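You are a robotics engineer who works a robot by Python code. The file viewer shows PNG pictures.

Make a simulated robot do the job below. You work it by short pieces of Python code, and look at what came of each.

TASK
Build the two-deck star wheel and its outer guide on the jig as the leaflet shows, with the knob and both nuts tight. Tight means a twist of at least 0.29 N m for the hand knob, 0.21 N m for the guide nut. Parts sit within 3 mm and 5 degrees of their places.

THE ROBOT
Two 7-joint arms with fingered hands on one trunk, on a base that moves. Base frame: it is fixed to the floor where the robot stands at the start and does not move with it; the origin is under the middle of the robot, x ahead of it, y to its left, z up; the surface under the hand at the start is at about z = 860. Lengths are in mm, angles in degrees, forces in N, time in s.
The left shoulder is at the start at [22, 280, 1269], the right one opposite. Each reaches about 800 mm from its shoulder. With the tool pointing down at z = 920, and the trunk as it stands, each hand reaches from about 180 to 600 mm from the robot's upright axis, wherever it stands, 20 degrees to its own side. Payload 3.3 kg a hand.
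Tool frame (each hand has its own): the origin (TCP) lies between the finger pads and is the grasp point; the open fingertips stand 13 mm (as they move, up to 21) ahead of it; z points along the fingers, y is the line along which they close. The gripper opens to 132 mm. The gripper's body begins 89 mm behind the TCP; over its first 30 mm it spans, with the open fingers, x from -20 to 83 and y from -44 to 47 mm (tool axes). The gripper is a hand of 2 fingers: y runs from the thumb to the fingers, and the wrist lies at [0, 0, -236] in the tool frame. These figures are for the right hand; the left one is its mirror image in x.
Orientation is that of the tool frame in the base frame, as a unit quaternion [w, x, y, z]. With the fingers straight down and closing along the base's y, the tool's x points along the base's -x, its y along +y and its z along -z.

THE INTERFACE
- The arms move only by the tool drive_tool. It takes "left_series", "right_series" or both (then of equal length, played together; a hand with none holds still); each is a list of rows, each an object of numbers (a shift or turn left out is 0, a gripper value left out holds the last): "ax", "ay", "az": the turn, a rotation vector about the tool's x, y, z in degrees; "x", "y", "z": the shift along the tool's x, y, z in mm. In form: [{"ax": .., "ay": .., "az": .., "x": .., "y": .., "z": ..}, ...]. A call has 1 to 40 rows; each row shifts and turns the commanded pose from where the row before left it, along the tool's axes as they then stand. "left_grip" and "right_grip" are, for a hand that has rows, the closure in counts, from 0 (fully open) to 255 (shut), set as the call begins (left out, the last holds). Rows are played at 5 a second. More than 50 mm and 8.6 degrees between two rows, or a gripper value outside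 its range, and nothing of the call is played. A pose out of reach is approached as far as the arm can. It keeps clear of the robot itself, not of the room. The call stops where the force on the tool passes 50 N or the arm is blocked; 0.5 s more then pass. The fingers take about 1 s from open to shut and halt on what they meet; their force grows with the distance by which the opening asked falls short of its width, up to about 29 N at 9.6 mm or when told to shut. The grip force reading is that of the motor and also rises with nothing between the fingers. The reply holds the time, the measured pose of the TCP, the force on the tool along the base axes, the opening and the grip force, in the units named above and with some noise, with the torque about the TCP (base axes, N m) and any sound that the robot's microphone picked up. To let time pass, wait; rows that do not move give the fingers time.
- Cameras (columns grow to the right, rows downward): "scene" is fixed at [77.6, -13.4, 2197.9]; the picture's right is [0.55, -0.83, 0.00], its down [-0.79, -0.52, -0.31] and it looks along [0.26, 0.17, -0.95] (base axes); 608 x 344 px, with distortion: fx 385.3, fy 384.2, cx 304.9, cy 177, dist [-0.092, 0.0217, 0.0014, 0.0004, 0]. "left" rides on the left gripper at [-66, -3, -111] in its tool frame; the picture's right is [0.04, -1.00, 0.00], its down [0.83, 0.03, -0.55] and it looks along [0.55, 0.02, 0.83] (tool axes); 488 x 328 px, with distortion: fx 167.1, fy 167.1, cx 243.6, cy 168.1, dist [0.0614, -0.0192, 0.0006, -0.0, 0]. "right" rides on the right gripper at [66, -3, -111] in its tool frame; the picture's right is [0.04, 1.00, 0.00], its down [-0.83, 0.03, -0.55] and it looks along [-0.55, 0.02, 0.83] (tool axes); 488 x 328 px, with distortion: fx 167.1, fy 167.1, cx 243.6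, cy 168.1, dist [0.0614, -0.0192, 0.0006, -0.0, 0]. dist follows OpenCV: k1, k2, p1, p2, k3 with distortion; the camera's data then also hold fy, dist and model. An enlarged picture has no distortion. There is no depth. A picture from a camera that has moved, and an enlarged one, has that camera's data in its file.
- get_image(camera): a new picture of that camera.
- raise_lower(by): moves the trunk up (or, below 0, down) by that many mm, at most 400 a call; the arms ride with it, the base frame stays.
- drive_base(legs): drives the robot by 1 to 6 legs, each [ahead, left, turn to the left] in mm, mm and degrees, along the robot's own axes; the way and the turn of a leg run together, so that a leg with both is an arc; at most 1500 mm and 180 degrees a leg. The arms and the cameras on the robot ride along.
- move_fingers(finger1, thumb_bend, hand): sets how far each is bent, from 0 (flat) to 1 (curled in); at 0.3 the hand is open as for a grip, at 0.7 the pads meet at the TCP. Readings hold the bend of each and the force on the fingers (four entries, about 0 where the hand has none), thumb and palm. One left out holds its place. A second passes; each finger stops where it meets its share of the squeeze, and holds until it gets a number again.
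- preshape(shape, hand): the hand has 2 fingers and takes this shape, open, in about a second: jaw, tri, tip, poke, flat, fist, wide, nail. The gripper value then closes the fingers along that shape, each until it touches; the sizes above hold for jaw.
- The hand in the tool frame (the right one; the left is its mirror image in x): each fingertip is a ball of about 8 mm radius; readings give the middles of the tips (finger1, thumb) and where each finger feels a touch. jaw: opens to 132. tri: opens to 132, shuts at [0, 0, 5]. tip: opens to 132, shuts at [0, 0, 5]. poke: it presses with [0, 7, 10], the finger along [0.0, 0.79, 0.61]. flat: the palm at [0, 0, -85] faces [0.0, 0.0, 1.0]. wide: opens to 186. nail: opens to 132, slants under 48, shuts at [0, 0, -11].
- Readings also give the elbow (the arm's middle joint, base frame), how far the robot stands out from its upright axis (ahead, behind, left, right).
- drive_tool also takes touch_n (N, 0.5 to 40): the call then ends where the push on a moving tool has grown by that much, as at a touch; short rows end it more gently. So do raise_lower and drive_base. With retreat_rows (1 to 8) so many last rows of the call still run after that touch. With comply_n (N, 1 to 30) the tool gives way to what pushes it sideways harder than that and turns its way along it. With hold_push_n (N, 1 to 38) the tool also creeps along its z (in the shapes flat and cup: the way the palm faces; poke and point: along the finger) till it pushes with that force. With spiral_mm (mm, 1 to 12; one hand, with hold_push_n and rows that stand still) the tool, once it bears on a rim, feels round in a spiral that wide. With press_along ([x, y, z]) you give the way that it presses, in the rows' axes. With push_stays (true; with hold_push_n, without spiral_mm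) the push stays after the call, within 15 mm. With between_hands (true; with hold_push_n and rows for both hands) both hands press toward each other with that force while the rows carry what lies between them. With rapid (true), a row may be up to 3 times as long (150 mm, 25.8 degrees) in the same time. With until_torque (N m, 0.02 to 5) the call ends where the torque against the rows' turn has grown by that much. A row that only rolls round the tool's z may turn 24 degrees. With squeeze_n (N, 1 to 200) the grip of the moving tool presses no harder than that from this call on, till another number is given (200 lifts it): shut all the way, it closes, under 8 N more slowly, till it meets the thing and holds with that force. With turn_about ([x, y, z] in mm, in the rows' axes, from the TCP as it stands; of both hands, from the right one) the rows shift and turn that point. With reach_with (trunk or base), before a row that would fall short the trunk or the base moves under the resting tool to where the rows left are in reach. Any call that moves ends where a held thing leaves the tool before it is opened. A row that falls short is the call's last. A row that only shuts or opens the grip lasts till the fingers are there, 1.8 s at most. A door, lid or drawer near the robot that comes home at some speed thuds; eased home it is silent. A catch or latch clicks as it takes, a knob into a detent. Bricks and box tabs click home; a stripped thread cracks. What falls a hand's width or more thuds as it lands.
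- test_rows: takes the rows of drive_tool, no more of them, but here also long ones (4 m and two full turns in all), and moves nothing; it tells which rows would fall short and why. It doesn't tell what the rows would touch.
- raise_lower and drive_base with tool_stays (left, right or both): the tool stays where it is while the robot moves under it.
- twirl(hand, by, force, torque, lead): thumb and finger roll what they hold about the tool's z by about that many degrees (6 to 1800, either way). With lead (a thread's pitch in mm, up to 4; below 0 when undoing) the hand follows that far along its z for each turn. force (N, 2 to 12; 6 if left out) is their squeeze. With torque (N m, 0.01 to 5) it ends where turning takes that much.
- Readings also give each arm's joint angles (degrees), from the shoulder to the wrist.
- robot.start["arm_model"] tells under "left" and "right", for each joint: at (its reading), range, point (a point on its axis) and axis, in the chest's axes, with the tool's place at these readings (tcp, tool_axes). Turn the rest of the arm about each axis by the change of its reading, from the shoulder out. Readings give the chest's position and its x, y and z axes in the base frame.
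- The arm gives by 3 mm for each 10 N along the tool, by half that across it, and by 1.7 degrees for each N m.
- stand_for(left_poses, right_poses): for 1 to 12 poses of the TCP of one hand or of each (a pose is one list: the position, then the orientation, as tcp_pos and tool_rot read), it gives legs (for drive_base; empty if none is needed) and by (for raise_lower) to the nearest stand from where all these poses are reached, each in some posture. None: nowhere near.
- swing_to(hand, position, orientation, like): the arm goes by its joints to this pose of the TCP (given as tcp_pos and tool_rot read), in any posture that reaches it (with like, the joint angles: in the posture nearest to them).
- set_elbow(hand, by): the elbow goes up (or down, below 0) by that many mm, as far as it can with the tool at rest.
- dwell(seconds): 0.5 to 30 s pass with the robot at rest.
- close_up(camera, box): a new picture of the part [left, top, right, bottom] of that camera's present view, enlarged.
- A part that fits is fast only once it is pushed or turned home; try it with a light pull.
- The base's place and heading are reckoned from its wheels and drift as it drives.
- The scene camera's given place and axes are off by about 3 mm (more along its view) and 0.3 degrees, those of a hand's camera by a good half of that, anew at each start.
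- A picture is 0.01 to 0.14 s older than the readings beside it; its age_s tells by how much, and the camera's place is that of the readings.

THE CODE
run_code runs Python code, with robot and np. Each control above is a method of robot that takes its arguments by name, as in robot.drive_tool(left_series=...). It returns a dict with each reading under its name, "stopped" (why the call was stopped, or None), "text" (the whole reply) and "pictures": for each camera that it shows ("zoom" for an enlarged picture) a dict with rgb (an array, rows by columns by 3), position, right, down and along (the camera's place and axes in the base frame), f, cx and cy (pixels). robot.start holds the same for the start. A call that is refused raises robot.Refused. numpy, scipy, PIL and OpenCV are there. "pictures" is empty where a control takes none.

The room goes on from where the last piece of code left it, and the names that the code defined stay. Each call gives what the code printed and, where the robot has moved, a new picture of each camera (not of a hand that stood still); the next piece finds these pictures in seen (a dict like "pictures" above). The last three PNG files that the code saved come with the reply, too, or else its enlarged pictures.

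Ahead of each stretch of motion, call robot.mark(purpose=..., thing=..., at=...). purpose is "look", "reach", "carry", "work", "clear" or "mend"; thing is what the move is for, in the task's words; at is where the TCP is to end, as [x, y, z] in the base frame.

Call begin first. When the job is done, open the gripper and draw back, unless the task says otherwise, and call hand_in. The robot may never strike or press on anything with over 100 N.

Request:
begin()

```text
The code runs in /workdir/runs/start0.
t: 0.0
left_tcp_pos: [269.4, 409.7, 1123.7]
left_tool_rot: [0.0, 0.0, 1.0, -0.002]
left_force: [0.1, 0.1, -0.9]
left_torque: [0.04, -0.02, 0.0]
left_gripper_width: 131.8
left_grip_force: 0.1
left_shape: jaw
left_bend: [0.3, 0.3]
left_finger forces: [0.1, 0.0, 0.0, 0.0, 0.1, 0.0]
left_fingertips: [[-0.2, 73.4, 4.8], [0.2, -75.6, 6.1]]
left_joint angles: [-5.8, 131.4, 18.0, 128.2, -67.5, 36.3, -125.2]
left_elbow: [71.0, 495.2, 1463.5]
right_tcp_pos: [283.7, 8.3, 1157.7]
right_tool_rot: [-0.001, 0.0, 1.0, 0.0]
right_force: [0.4, 0.2, -0.4]
right_torque: [0.02, -0.01, 0.03]
right_gripper_width: 131.8
right_grip_force: 0.1
right_shape: jaw
right_bend: [0.3, 0.3]
right_finger forces: [0.0, 0.0, 0.0, 0.0, 0.0, 0.1]
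right_fingertips: [[0.0, 73.9, 5.2], [0.7, -74.4, 4.3]]
right_joint angles: [130.2, -9.7, -89.3, 88.8, -83.7, 39.0, 101.0]
right_elbow: [238.9, -203.7, 1447.4]
trunk travel left (down, up): [-550.0, 211.0]
robot x, y, heading: [0.4, -1.2, 0.1]
stands out: [361.0, 280.0, 572.0, 338.0]
chest position: [5.0, 1.7, 1267.8]
chest axes: [[0.9999, 0.0, -0.0132], [0.0, 1.0, -0.002], [0.0132, 0.002, 0.9999]]
at 0 s; pictures: scene, right, left
```

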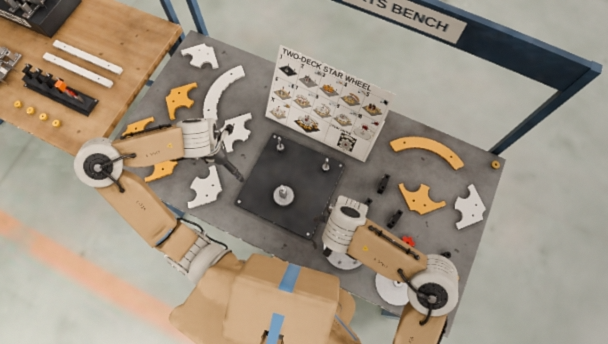

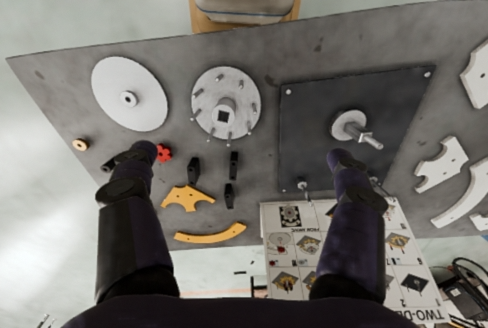

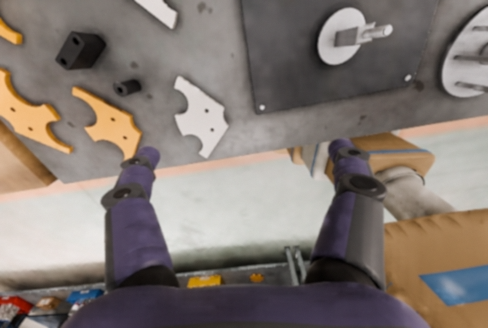

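```python
import json
print(robot.start.keys())
print({k:(v if k!='rgb' else v.shape) for k,v in robot.start['pictures']['scene'].items()})
print({k:(v if k!='rgb' else v.shape) for k,v in robot.start['pictures']['right'].items()})
print({k:(v if k!='rgb' else v.shape) for k,v in robot.start['pictures']['left'].items()})
print(robot.start['arm_model'])
r=robot.close_up(camera='scene',box=[260,40,400,170])
print({k:(v if k!='rgb' else v.shape) for k,v in r['pictures']['zoom'].items()})
```

```text
dict_keys(['stopped', 'text', 't', 'left_tcp_pos', 'left_tool_rot', 'left_force', 'left_torque', 'left_gripper_width', 'left_grip_force', 'left_shape', 'left_bend', 'left_finger forces', 'left_fingertips', 'left_joint angles', 'left_elbow', 'right_tcp_pos', 'right_tool_rot', 'right_force', 'right_torque', 'right_gripper_width', 'right_grip_force', 'right_shape', 'right_bend', 'right_finger forces', 'right_fingertips', 'right_joint angles', 'right_elbow', 'trunk travel left (down, up)', 'robot x, y, heading', 'stands out', 'chest position', 'chest axes', 'pictures', 'arm_model'])
{'position': array([  77.6,  -13.4, 2197.9]), 'right': array([ 0.5522, -0.8337,  0.    ]), 'down': array([-0.7915, -0.5242, -0.3143]), 'along': array([ 0.262 ,  0.1735, -0.9493]), 'f': 385.3, 'cx': 304.9, 'cy': 177.0, 'fy': 384.2, 'dist': array([-0.092 ,  0.0217,  0.0014,  0.0004,  0.    ]), 'model': 'radial', 'age_s': 0.102, 'rgb': (344, 608, 3)}
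{'position': array([ 217.7,    5.6, 1270. ]), 'right': array([-0.0434,  0.9991, -0.0022]), 'down': array([0.8332, 0.0374, 0.5517]), 'along': array([ 0.5512,  0.0221, -0.8341]), 'f': 167.1, 'cx': 243.6, 'cy': 168.1, 'fy': 167.1, 'dist': array([ 0.0614, -0.0192,  0.0006, -0.    ,  0.    ]), 'model': 'radial', 'age_s': 0.036, 'rgb': (328, 488, 3)}
{'position': array([ 335.9,  406.3, 1236.2]), 'right': array([-4.020e-02, -9.992e-01,  4.000e-04]), 'down': array([-0.8327,  0.0338,  0.5527]), 'along': array([-0.5522,  0.0218, -0.8334]), 'f': 167.1, 'cx': 243.6, 'cy': 168.1, 'fy': 167.1, 'dist': array([ 0.0614, -0.0192,  0.0006, -0.    ,  0.    ]), 'model': 'radial', 'age_s': 0.031, 'rgb': (328, 488, 3)}
{'left': {'at': [-5.8, 131.37, 18.01, 128.18, -67.49, 36.26, -125.15], 'range': [[-66.0, 170.0], [-23.0, 147.0], [-147.0, 147.0], [2.0, 144.0], [-84.0, 84.0], [-115.0, 115.0], [-172.0, 172.0]], 'point': [[16.6, 211.6, 1.4], [16.6, 277.6, 1.5], [22.3, 343.1, 59.1], [63.0, 490.0, 197.3], [224.3, 379.5, 155.0], [259.4, 403.8, 98.5], [260.2, 404.0, 43.5]], 'axis': [[0.0, -1.0, -0.002], [0.9951, 0.0002, -0.0985], [-0.0651, -0.7491, -0.6593], [0.2373, 0.6301, -0.7394], [-0.6503, -0.4624, -0.6028], [-0.5758, 0.8176, -0.006], [-0.015, -0.0032, 0.9999]], 'slides': [False, False, False, False, False, False, False], 'tcp': [263.0, 404.6, -137.8], 'tool_axes': [[-0.9999, -0.0001, -0.015], [-0.0001, 1.0, 0.0032], [0.015, 0.0032, -0.9999]]}, 'right': {'at': [130.24, -9.71, -89.28, 88.81, -83.69, 39.0, 101.02], 'range': [[-66.0, 170.0], [-23.0, 147.0], [-147.0, 147.0], [2.0, 144.0], [-84.0, 84.0], [-115.0, 115.0], [-172.0, 172.0]], 'point': [[16.7, -216.8, 0.5], [16.7, -282.8, 0.3], [82.2, -268.2, 56.2], [231.4, -206.2, 183.7], [228.8, -6.1, 185.1], [273.3, 2.5, 130.7], [274.1, 2.7, 75.7]], 'axis':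 [[0.0, -1.0, -0.002], [0.648, 0.0016, -0.7617], [0.7507, 0.1674, 0.639], [-0.6463, -0.0139, 0.7629], [0.7534, 0.1469, 0.6409], [-0.1913, 0.9815, -0.0002], [0.0147, 0.0027, -0.9999]], 'slides': [False, False, False, False, False, False, False], 'tcp': [276.8, 3.2, -105.6], 'tool_axes': [[-0.9999, 0.0, -0.0147], [-0.0001, 1.0, 0.0027], [0.0147, 0.0027, -0.9999]]}}
{'position': array([  77.6,  -13.4, 2197.9]), 'right': array([ 0.5522, -0.8337,  0.    ]), 'down': array([-0.7915, -0.5242, -0.3143]), 'along': array([ 0.262 ,  0.1735, -0.9493]), 'f': 1001.8, 'cx': 237.3, 'cy': 363.9, 'age_s': 0.102, 'rgb': (346, 608, 3)}
at 0 s; pictures: 002_zoom.png
```

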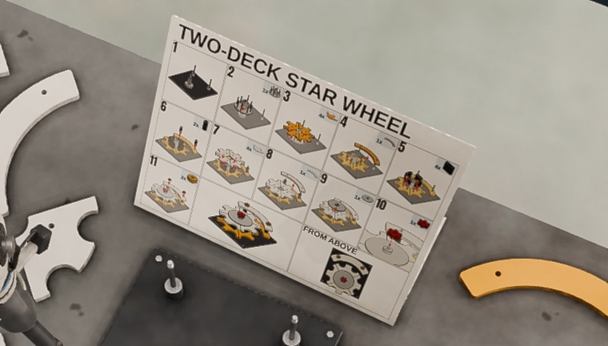

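```python
from PIL import Image
import cv2
def zoom(cam,box,name=None,scale=1):
    r=robot.close_up(camera=cam,box=[float(b) for b in box]); p=r['pictures']['zoom']
    if name:
        im=Image.fromarray(p['rgb']); 
        if scale!=1: im=im.resize((int(im.width*scale),int(im.height*scale)),Image.LANCZOS)
        im.save(name)
    return p
za=zoom('scene',[265,55,345,100],'a.png',2)
zb=zoom('scene',[320,75,400,125],'b.png',2)
zc=zoom('scene',[262,85,342,140],'c.png',2)
print(za['f'],za['rgb'].shape)
```

```text
2881.4 (346, 608, 3)
at 0 s; pictures: a.png, b.png, c.png
```

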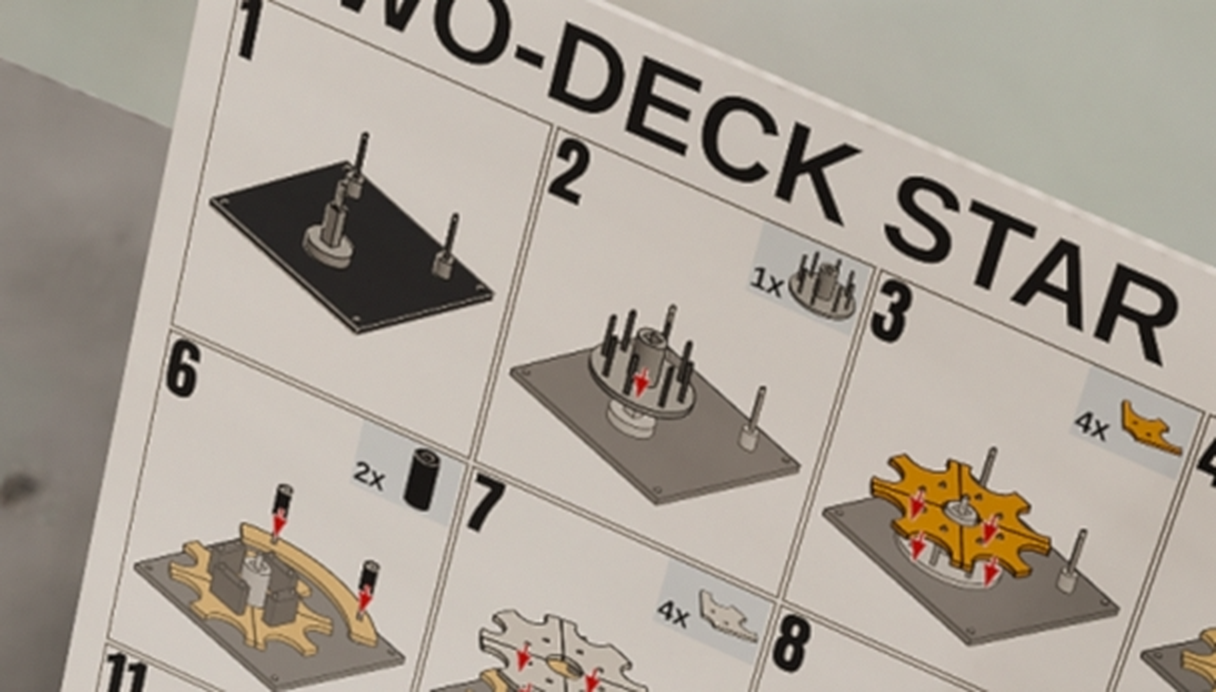

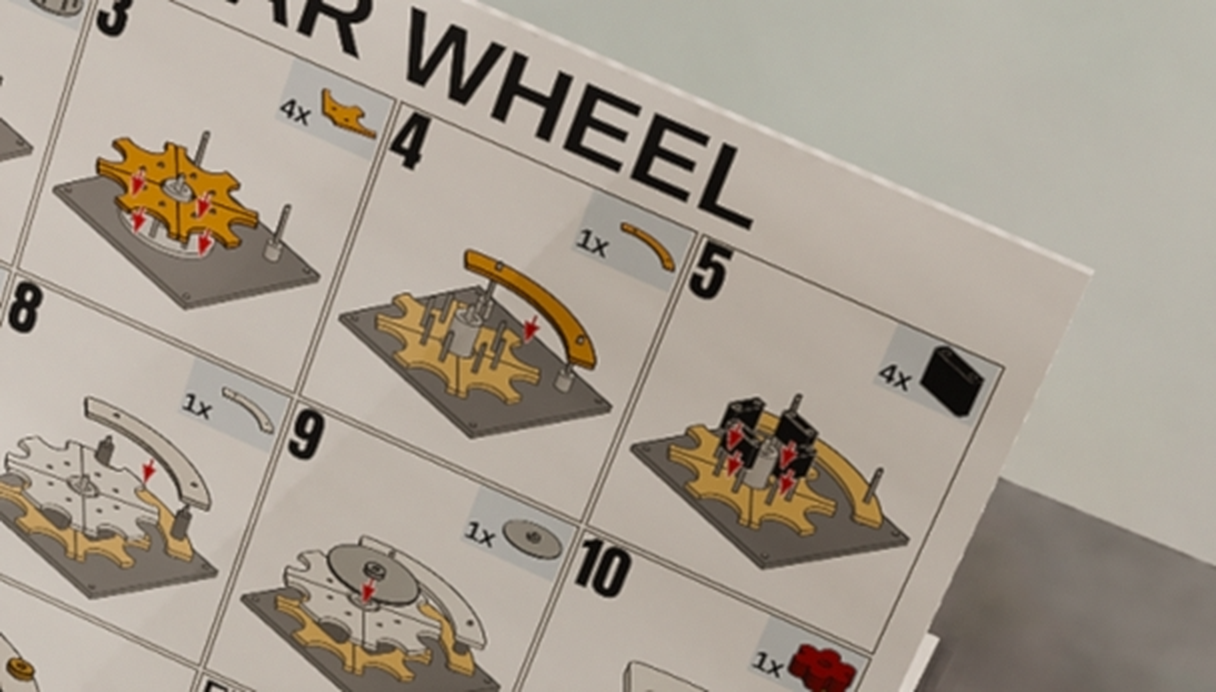

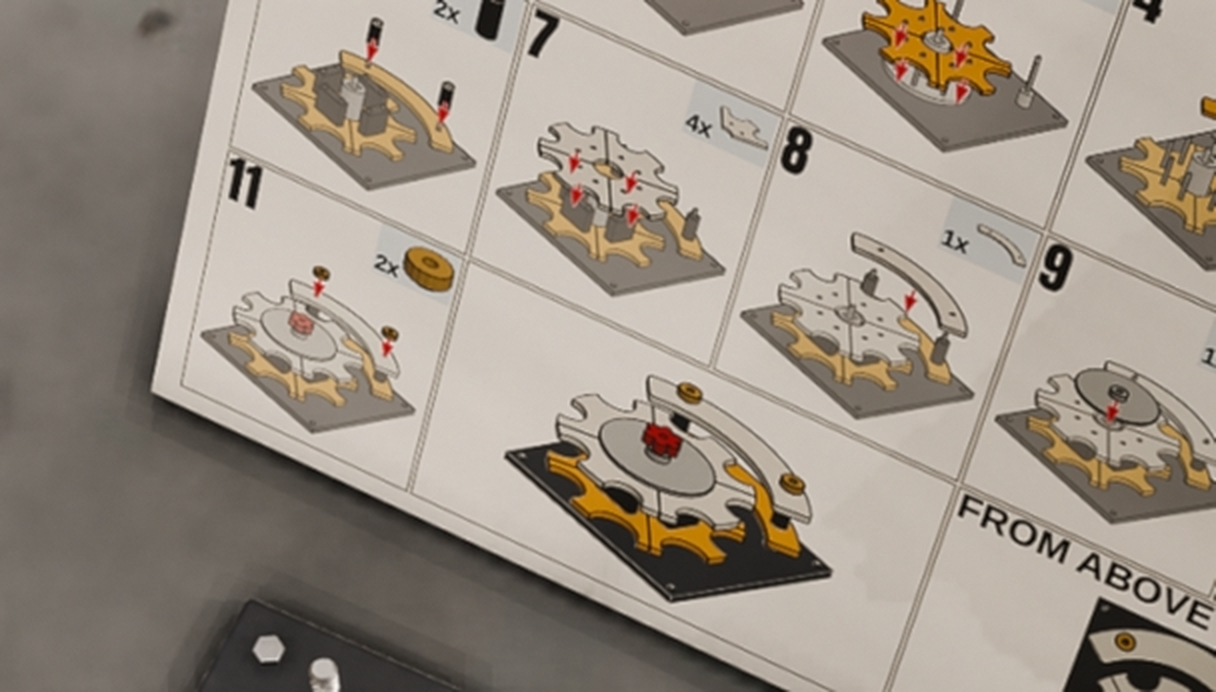

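```python
zd=zoom('scene',[318,112,392,164],'a.png',2)
ze=zoom('scene',[130,30,270,130],'b.png',2)
zf=zoom('scene',[110,110,260,215],'c.png',2)
```

```text
at 0 s; pictures: a.png, b.png, c.png
```

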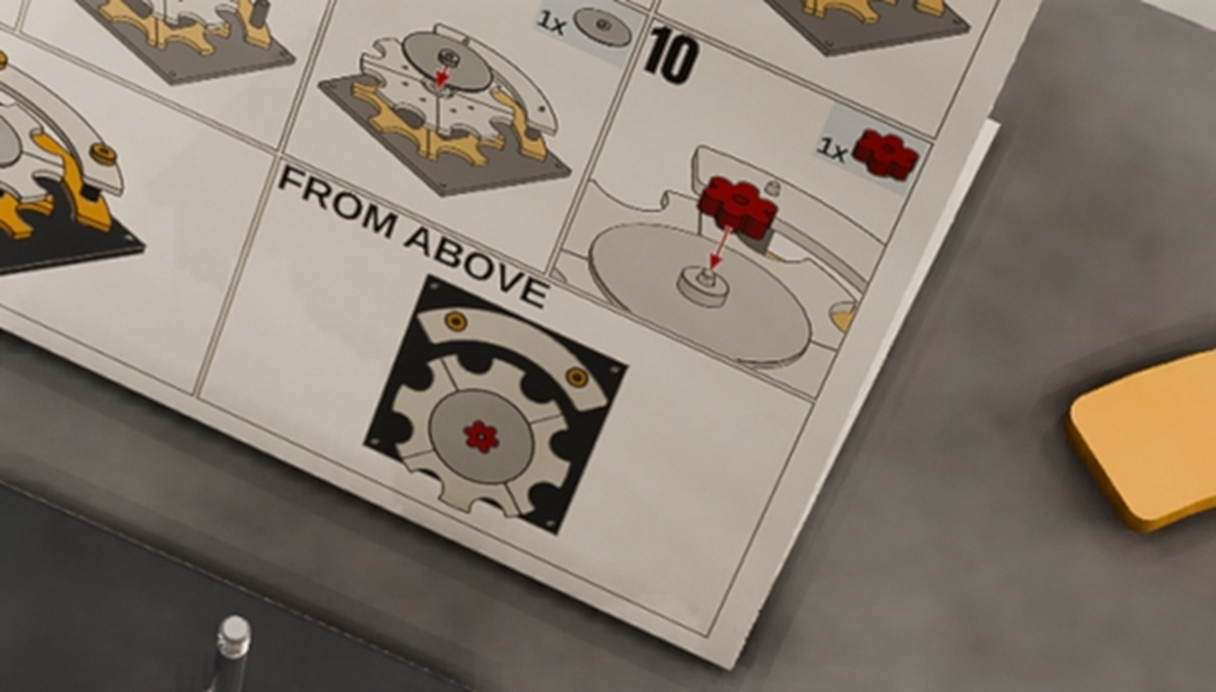

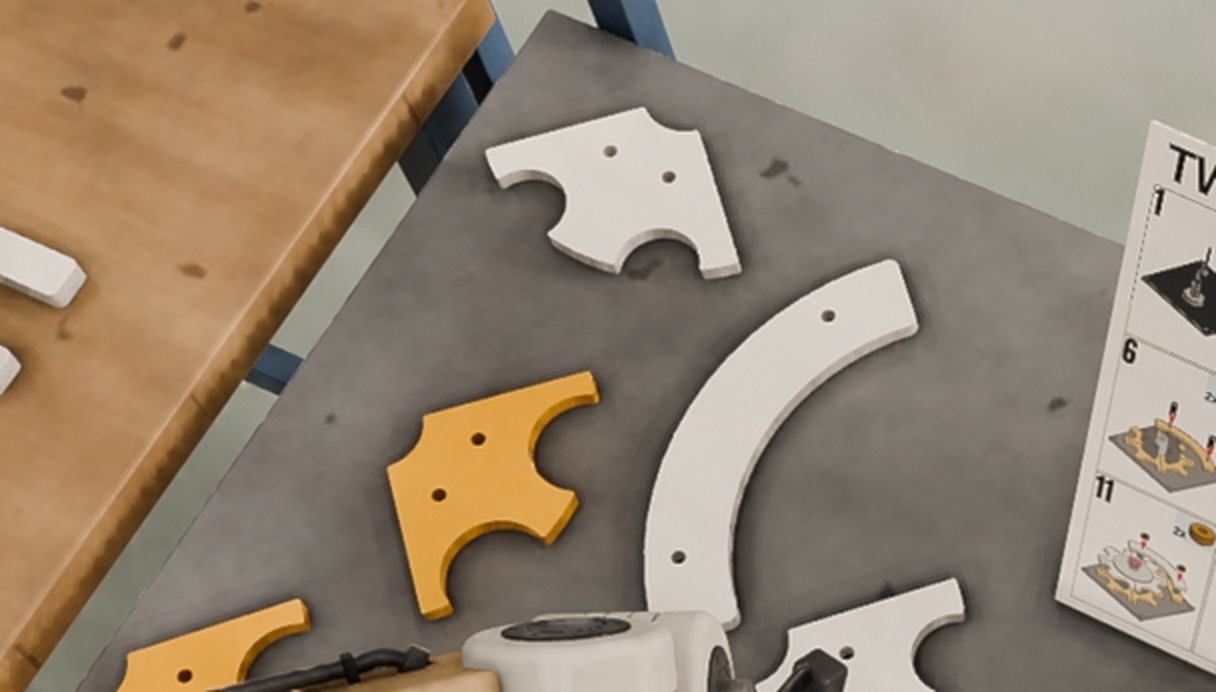

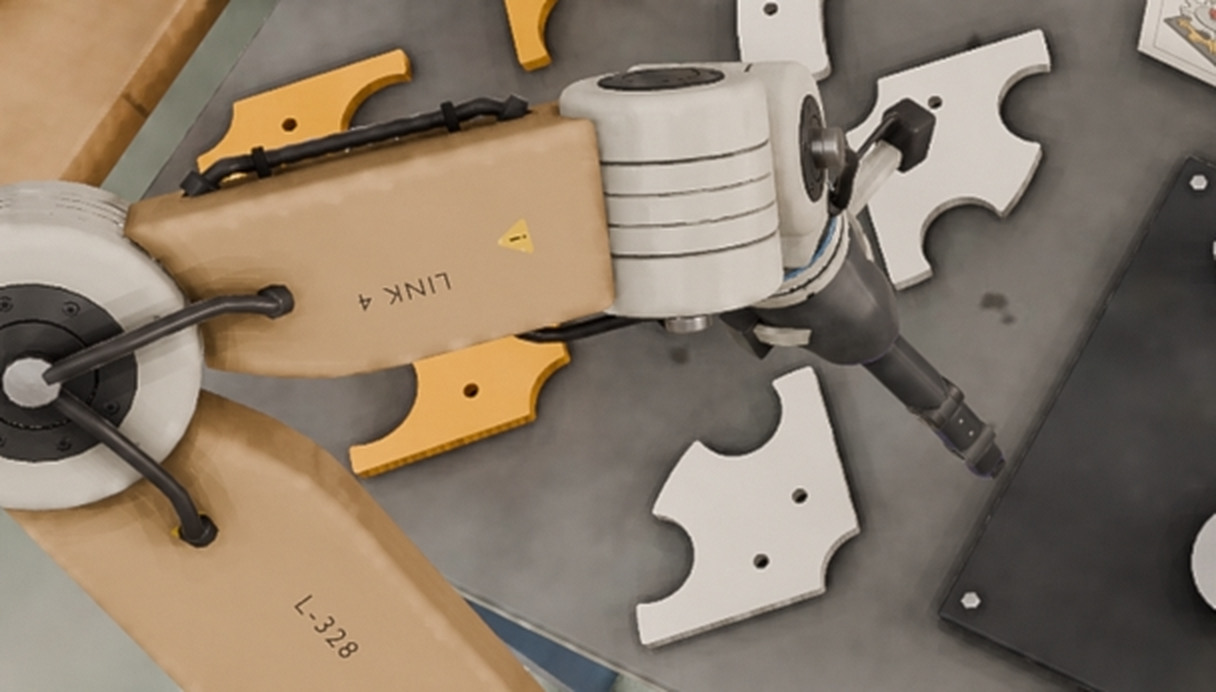

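```python
zg=zoom('scene',[225,125,365,245],'a.png',2)
zh=zoom('scene',[360,130,510,240],'b.png',2)
zi=zoom('scene',[310,205,470,320],'c.png',2)
```

```text
at 0 s; pictures: a.png, b.png, c.png
```

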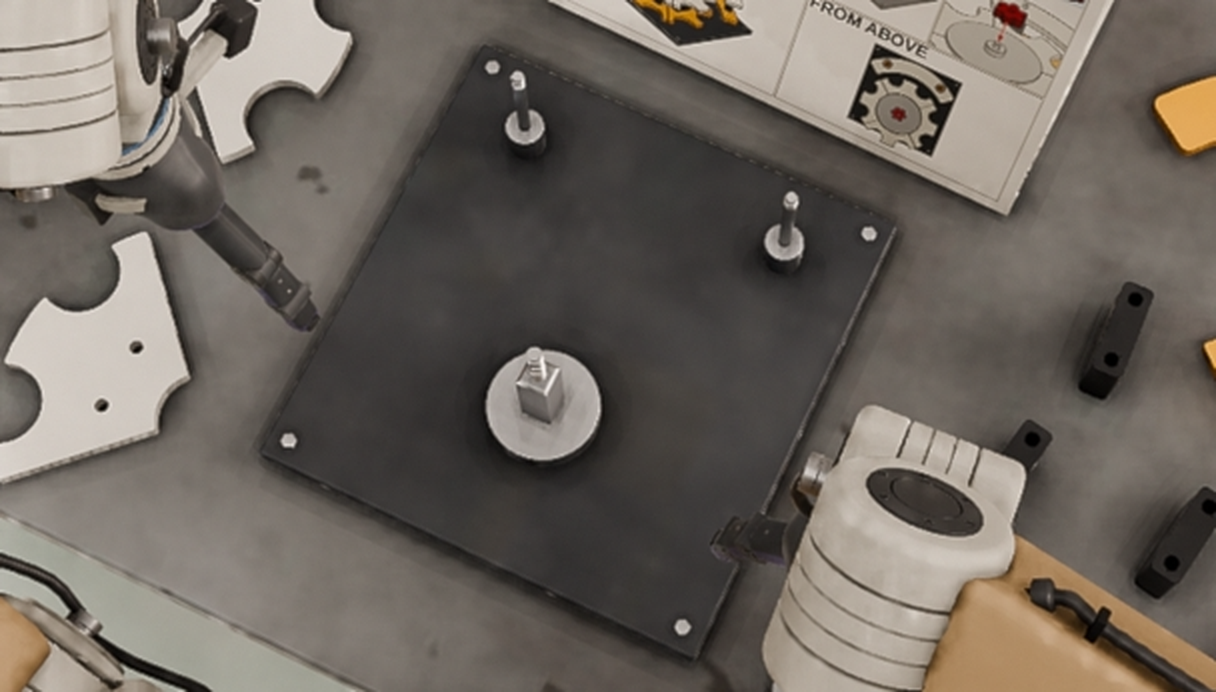

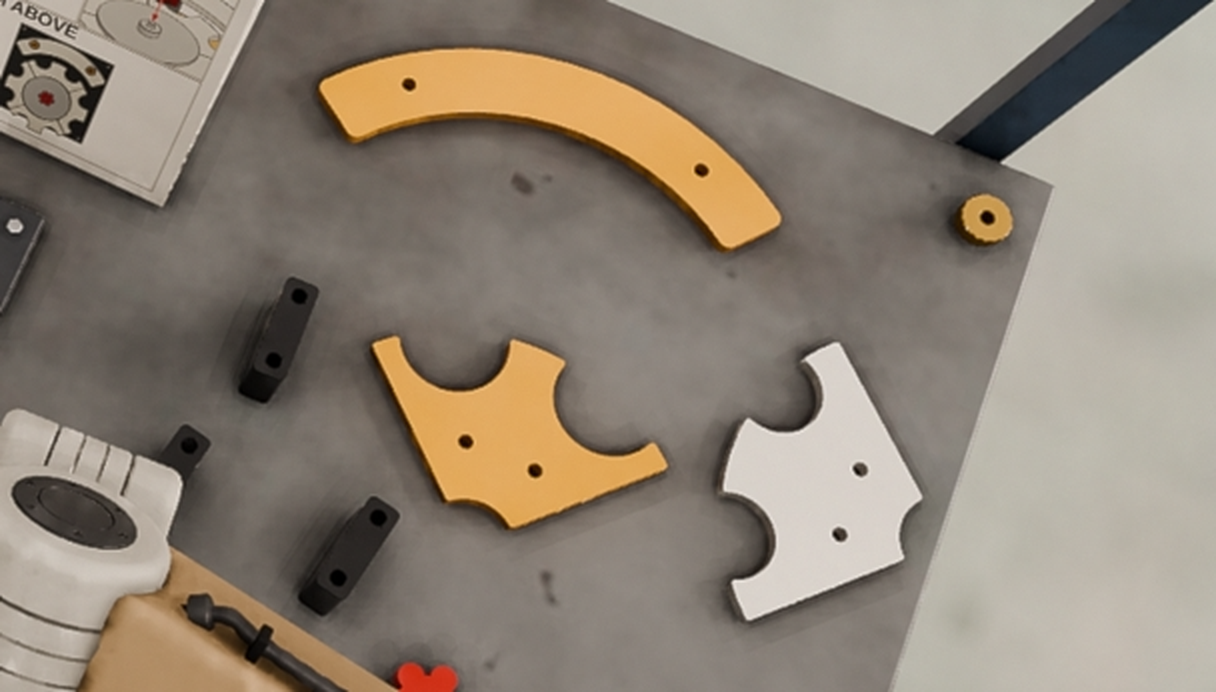

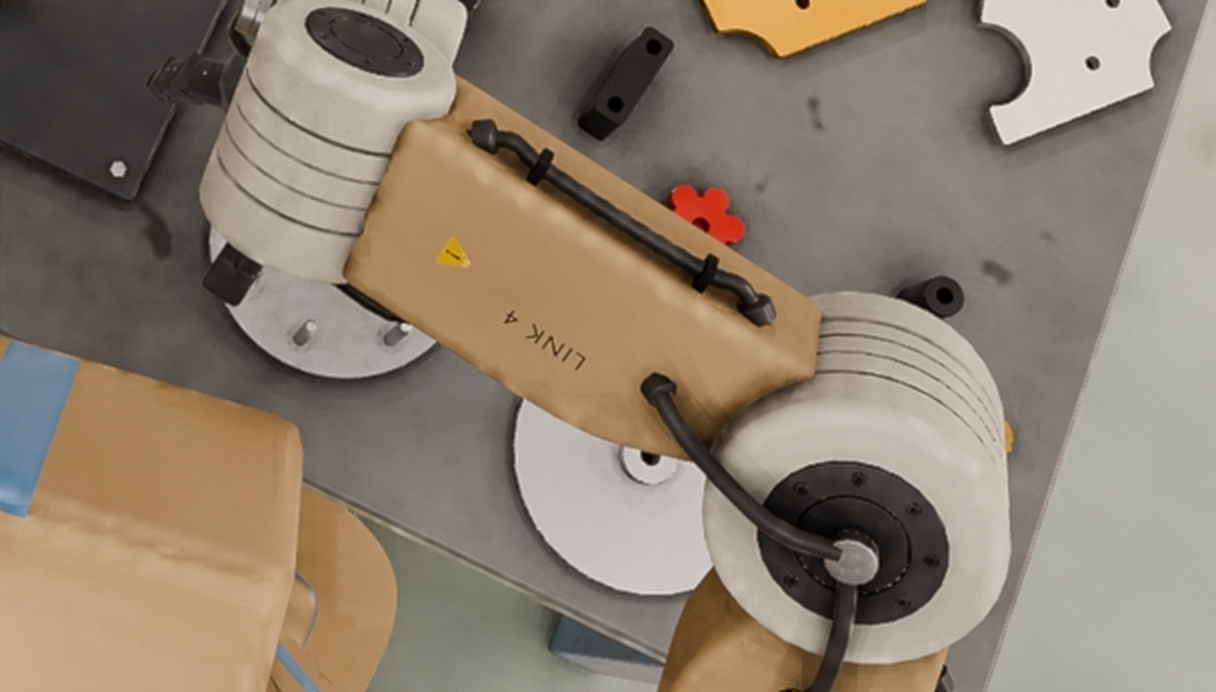

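```python
zj=zoom('right',[60,40,280,170],'a.png',2)
zk=zoom('right',[270,60,450,210],'b.png',2)
zl=zoom('left',[0,0,250,170],'c.png',2)
```

```text
at 0 s; pictures: a.png, b.png, c.png
```

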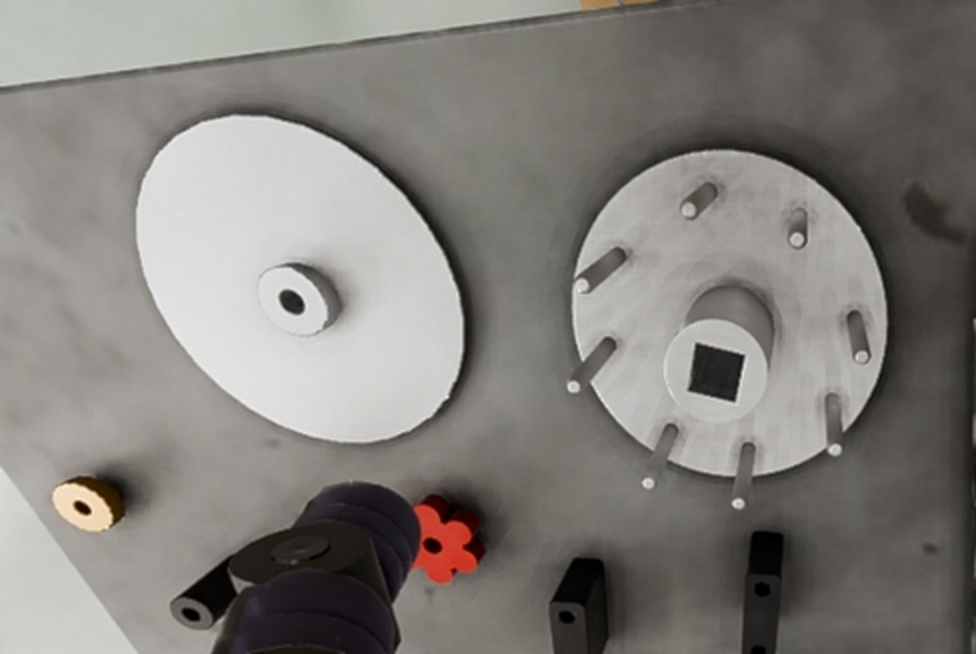

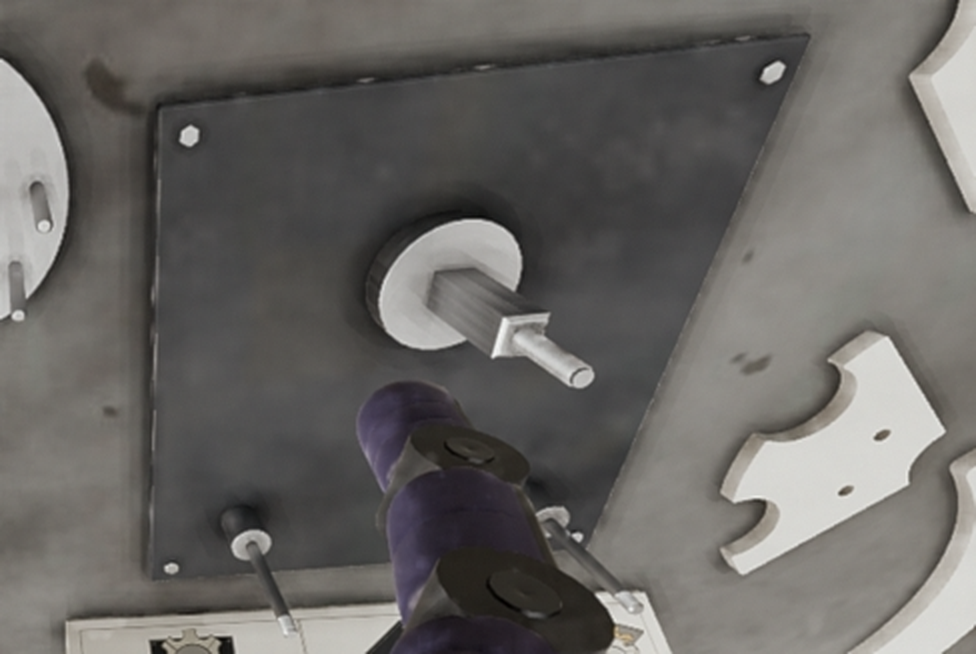

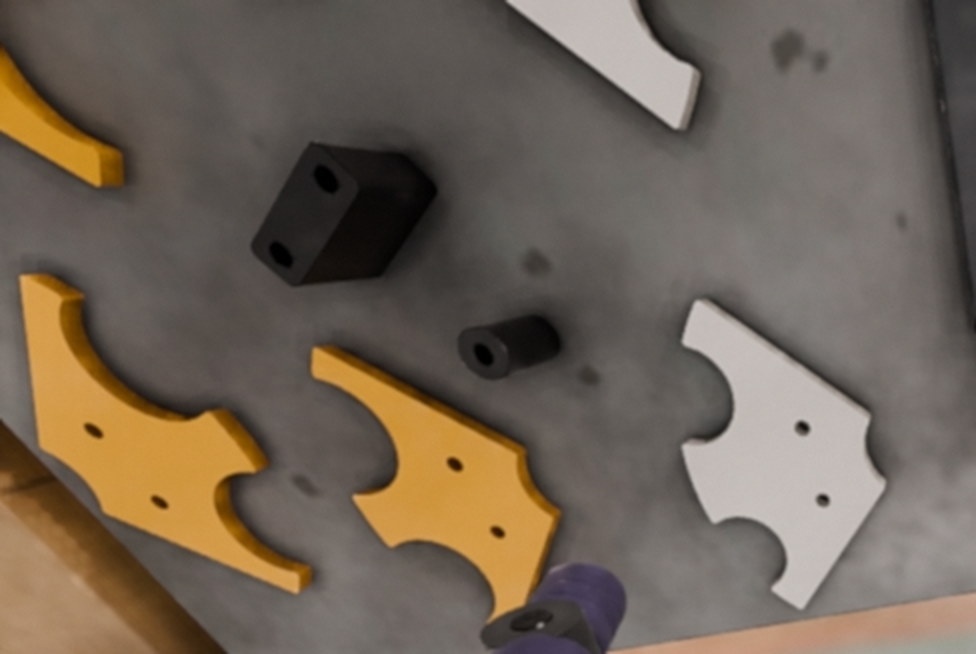

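```python
import numpy as np, cv2
from PIL import Image, ImageDraw
from scipy.spatial.transform import Rotation as Rot
from scipy.optimize import least_squares
np.set_printoptions(precision=2,suppress=True,linewidth=150)
def camR(p):
    R=np.array([p['right'],p['down'],p['along']],float)
    u,s,vt=np.linalg.svd(R); return u@vt
def proj(p,P):
    P=np.asarray(P,float); c=(P-p['position'])@camR(p).T
    x=c[...,0]/c[...,2]; y=c[...,1]/c[...,2]
    if 'dist' in p and p['dist'] is not None:
        k1,k2,p1,p2,k3=p['dist']; r2=x*x+y*y; k=1+k1*r2+k2*r2*r2+k3*r2**3
        x,y=x*k+2*p1*x*y+p2*(r2+2*x*x), y*k+p1*(r2+2*y*y)+2*p2*x*y
    return np.stack([p['cx']+p['f']*x,p['cy']+p.get('fy',p['f'])*y],-1)
def ray(p,uv):
    uv=np.asarray(uv,float)
    x=(uv[...,0]-p['cx'])/p['f']; y=(uv[...,1]-p['cy'])/p.get('fy',p['f'])
    if 'dist' in p and p['dist'] is not None:
        k1,k2,p1,p2,k3=p['dist']; x0,y0=x.copy(),y.copy()
        for i in range(30):
            r2=x*x+y*y; k=1+k1*r2+k2*r2*r2+k3*r2**3
            x,y=(x0-(2*p1*x*y+p2*(r2+2*x*x)))/k,(y0-(p1*(r2+2*y*y)+2*p2*x*y))/k
    d=np.stack([x,y,np.ones_like(x)],-1)@camR(p)
    return d/np.linalg.norm(d,axis=-1,keepdims=True)
def hit(p,uv,z):
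    d=ray(p,uv); t=(z-p['position'][2])/d[...,2]
    return p['position']+d*t[...,None]
def tri(obs):
    A=np.zeros((3,3));b=np.zeros(3)
    for p,uv in obs:
        d=ray(p,uv);M=np.eye(3)-np.outer(d,d);A+=M;b+=M@p['position']
    X=np.linalg.solve(A,b)
    e=[np.linalg.norm(np.cross(X-p['position'],ray(p,uv))) for p,uv in obs]
    return X,np.array(e)
# top-down picture: up = +x, left = +y
def ortho(p,cx,cy,z,half,res,halfy=None):
    if halfy is None: halfy=half
    n=int(2*half/res); m=int(2*halfy/res)
    xs=cx+half-(np.arange(n)+.5)*res; ys=cy+halfy-(np.arange(m)+.5)*res
    P=np.stack([np.repeat(xs[:,None],m,1),np.repeat(ys[None],n,0),np.full((n,m),float(z))],-1)
    uv=proj(p,P).astype(np.float32)
    img=cv2.remap(p['rgb'],uv[...,0],uv[...,1],cv2.INTER_CUBIC,borderMode=cv2.BORDER_CONSTANT)
    h,w=p['rgb'].shape[:2]
    ok=(uv[...,0]>=1)&(uv[...,0]<=w-2)&(uv[...,1]>=1)&(uv[...,1]<=h-2)&(((P-p['position'])@p['along'])>0)
    return img,ok,dict(x0=cx+half,y0=cy+halfy,res=res,z=z)
def o2w(g,uv):
    uv=np.asarray(uv,float); return np.stack([g['x0']-(uv[...,1]+.5)*g['res'],g['y0']-(uv[...,0]+.5)*g['res']],-1)
def w2o(g,xy):
    xy=np.asarray(xy,float); return np.stack([(g['y0']-xy[...,1])/g['res']-.5,(g['x0']-xy[...,0])/g['res']-.5],-1)
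def grid(img,g,step=50):
    im=Image.fromarray(img.copy()); d=ImageDraw.Draw(im,'RGBA'); h,w=img.shape[:2]
    for x in np.arange(np.ceil((g['x0']-h*g['res'])/step)*step,g['x0'],step):
        v=(g['x0']-x)/g['res']-.5; d.line([(0,v),(w,v)],fill=(0,255,255,70)); d.text((2,v),'%d'%x,fill=(0,255,0,255))
    for y in np.arange(np.ceil((g['y0']-w*g['res'])/step)*step,g['y0'],step):
        u=(g['y0']-y)/g['res']-.5; d.line([(u,0),(u,h)],fill=(0,255,255,70)); d.text((u+2,2),'%d'%y,fill=(0,255,0,255))
    return im
S0=robot.start['pictures']
tiles=[]
for u in range(110,500,85):
    for v in range(20,320,45):
        tiles.append(zoom('scene',[u,v,u+101,v+57]))
def mosaic(ts,cx,cy,z,half,res,halfy=None):
    acc=None
    for t in ts:
        img,ok,g=ortho(t,cx,cy,z,half,res,halfy)
        if acc is None: acc=np.zeros(img.shape); W=np.zeros(ok.shape)
        acc+=img*ok[...,None]; W+=ok
    return (acc/np.maximum(W,1)[...,None]).astype(np.uint8),g
img,g=mosaic(tiles,430,170,870,380,1.0,750)
grid(img,g).save('a.png')
```

```text
Traceback (most recent call last):
  File "code6", line 63, in <module>
    tiles.append(zoom('scene',[u,v,u+101,v+57]))
                 ~~~~^^^^^^^^^^^^^^^^^^^^^^^^^^
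  File "code2", line 4, in zoom
    r=robot.close_up(camera=cam,box=[float(b) for b in box]); p=r['pictures']['zoom']
Refused: 347.0 is not a number from 0 to 344
at 0 s; pictures: 018_zoom.png, 019_zoom.png, 020_zoom.png
```

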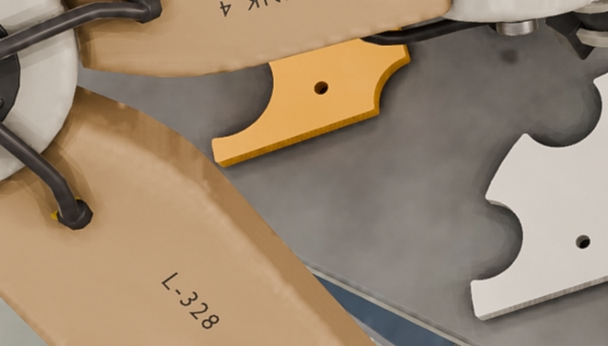

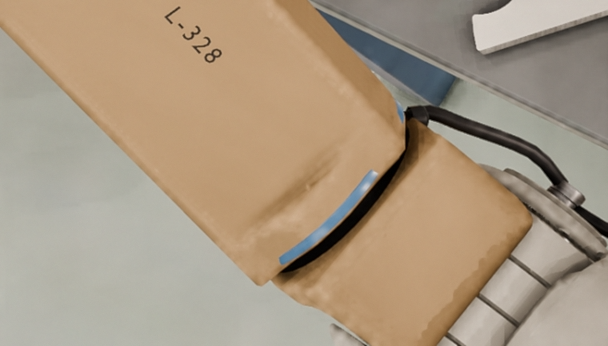

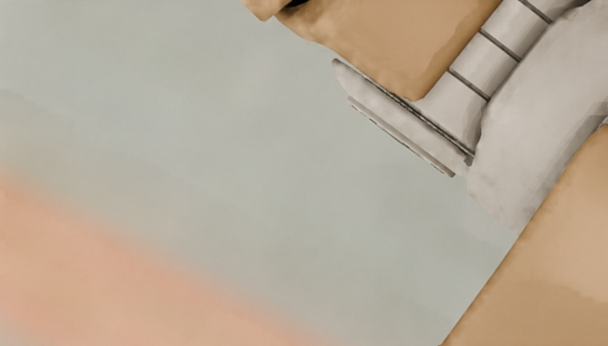

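```python
tiles=[]
for u in range(110,500,85):
    for v in [20,65,110,155,200,245,286]:
        tiles.append(zoom('scene',[u,v,u+101,v+57]))
def mosaic(ts,cx,cy,z,half,res,halfy=None):
    acc=None
    for t in ts:
        img,ok,g=ortho(t,cx,cy,z,half,res,halfy)
        if acc is None: acc=np.zeros(img.shape); W=np.zeros(ok.shape)
        acc+=img*ok[...,None]; W+=ok
    return (acc/np.maximum(W,1)[...,None]).astype(np.uint8),g
img,g=mosaic(tiles,430,170,870,380,1.0,750)
grid(img,g).save('a.png')
```

```text
at 0 s; pictures: a.png
```

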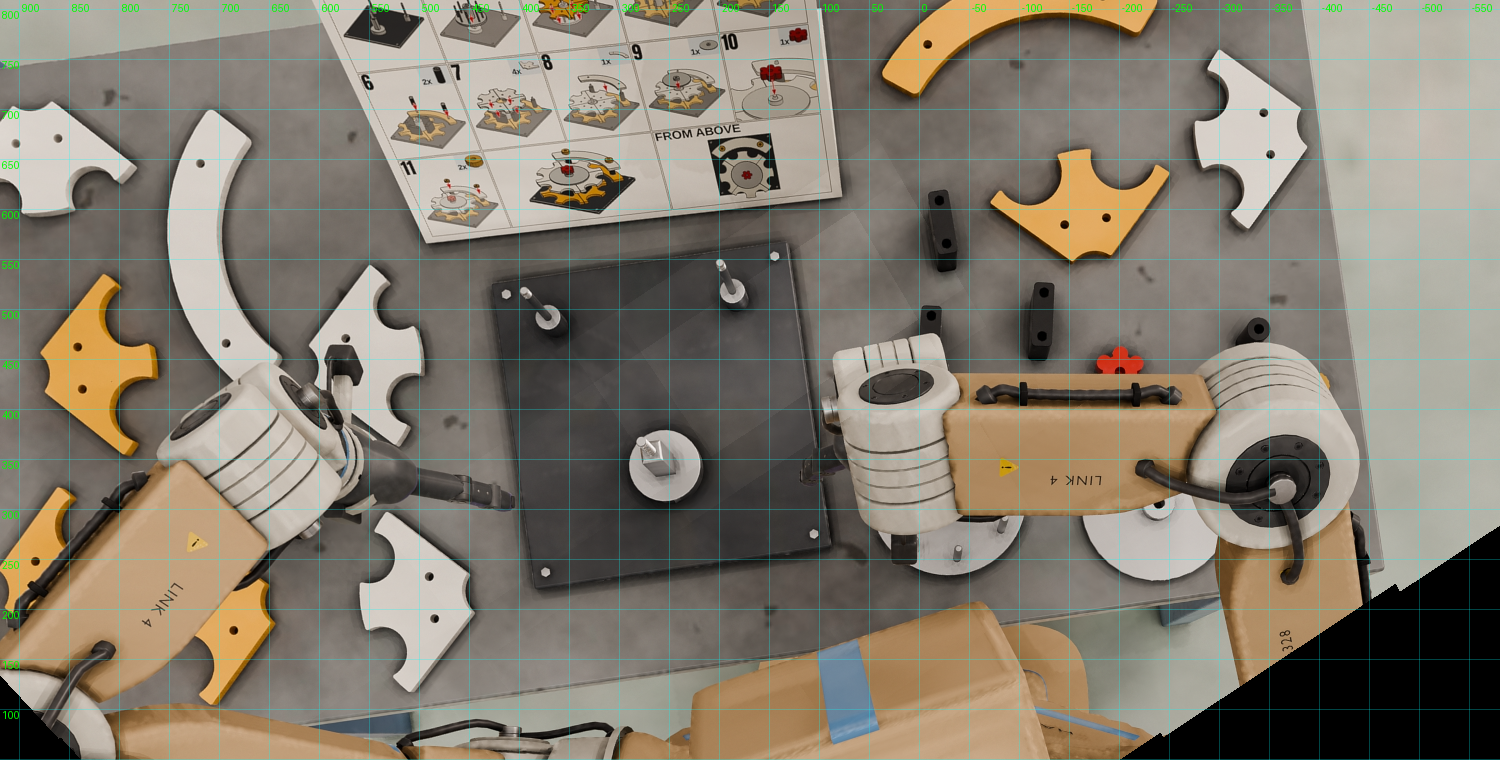

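```python
img,g=mosaic(tiles,480,290,870,460,1.0,790)
grid(img,g).save('a.png')
rt=[zoom('right',[u,v,u+120,v+80]) for u in range(40,380,80) for v in range(30,200,55)]
lt=[zoom('left',[u,v,u+120,v+80]) for u in range(0,369,92) for v in range(0,120,55)]
img,g=mosaic(rt,480,120,870,320,0.8,560)
grid(img,g).save('b.png')
img,g=mosaic(lt,280,500,870,260,0.8,560)
grid(img,g).save('c.png')
```

```text
at 0 s; pictures: a.png, b.png, c.png
```

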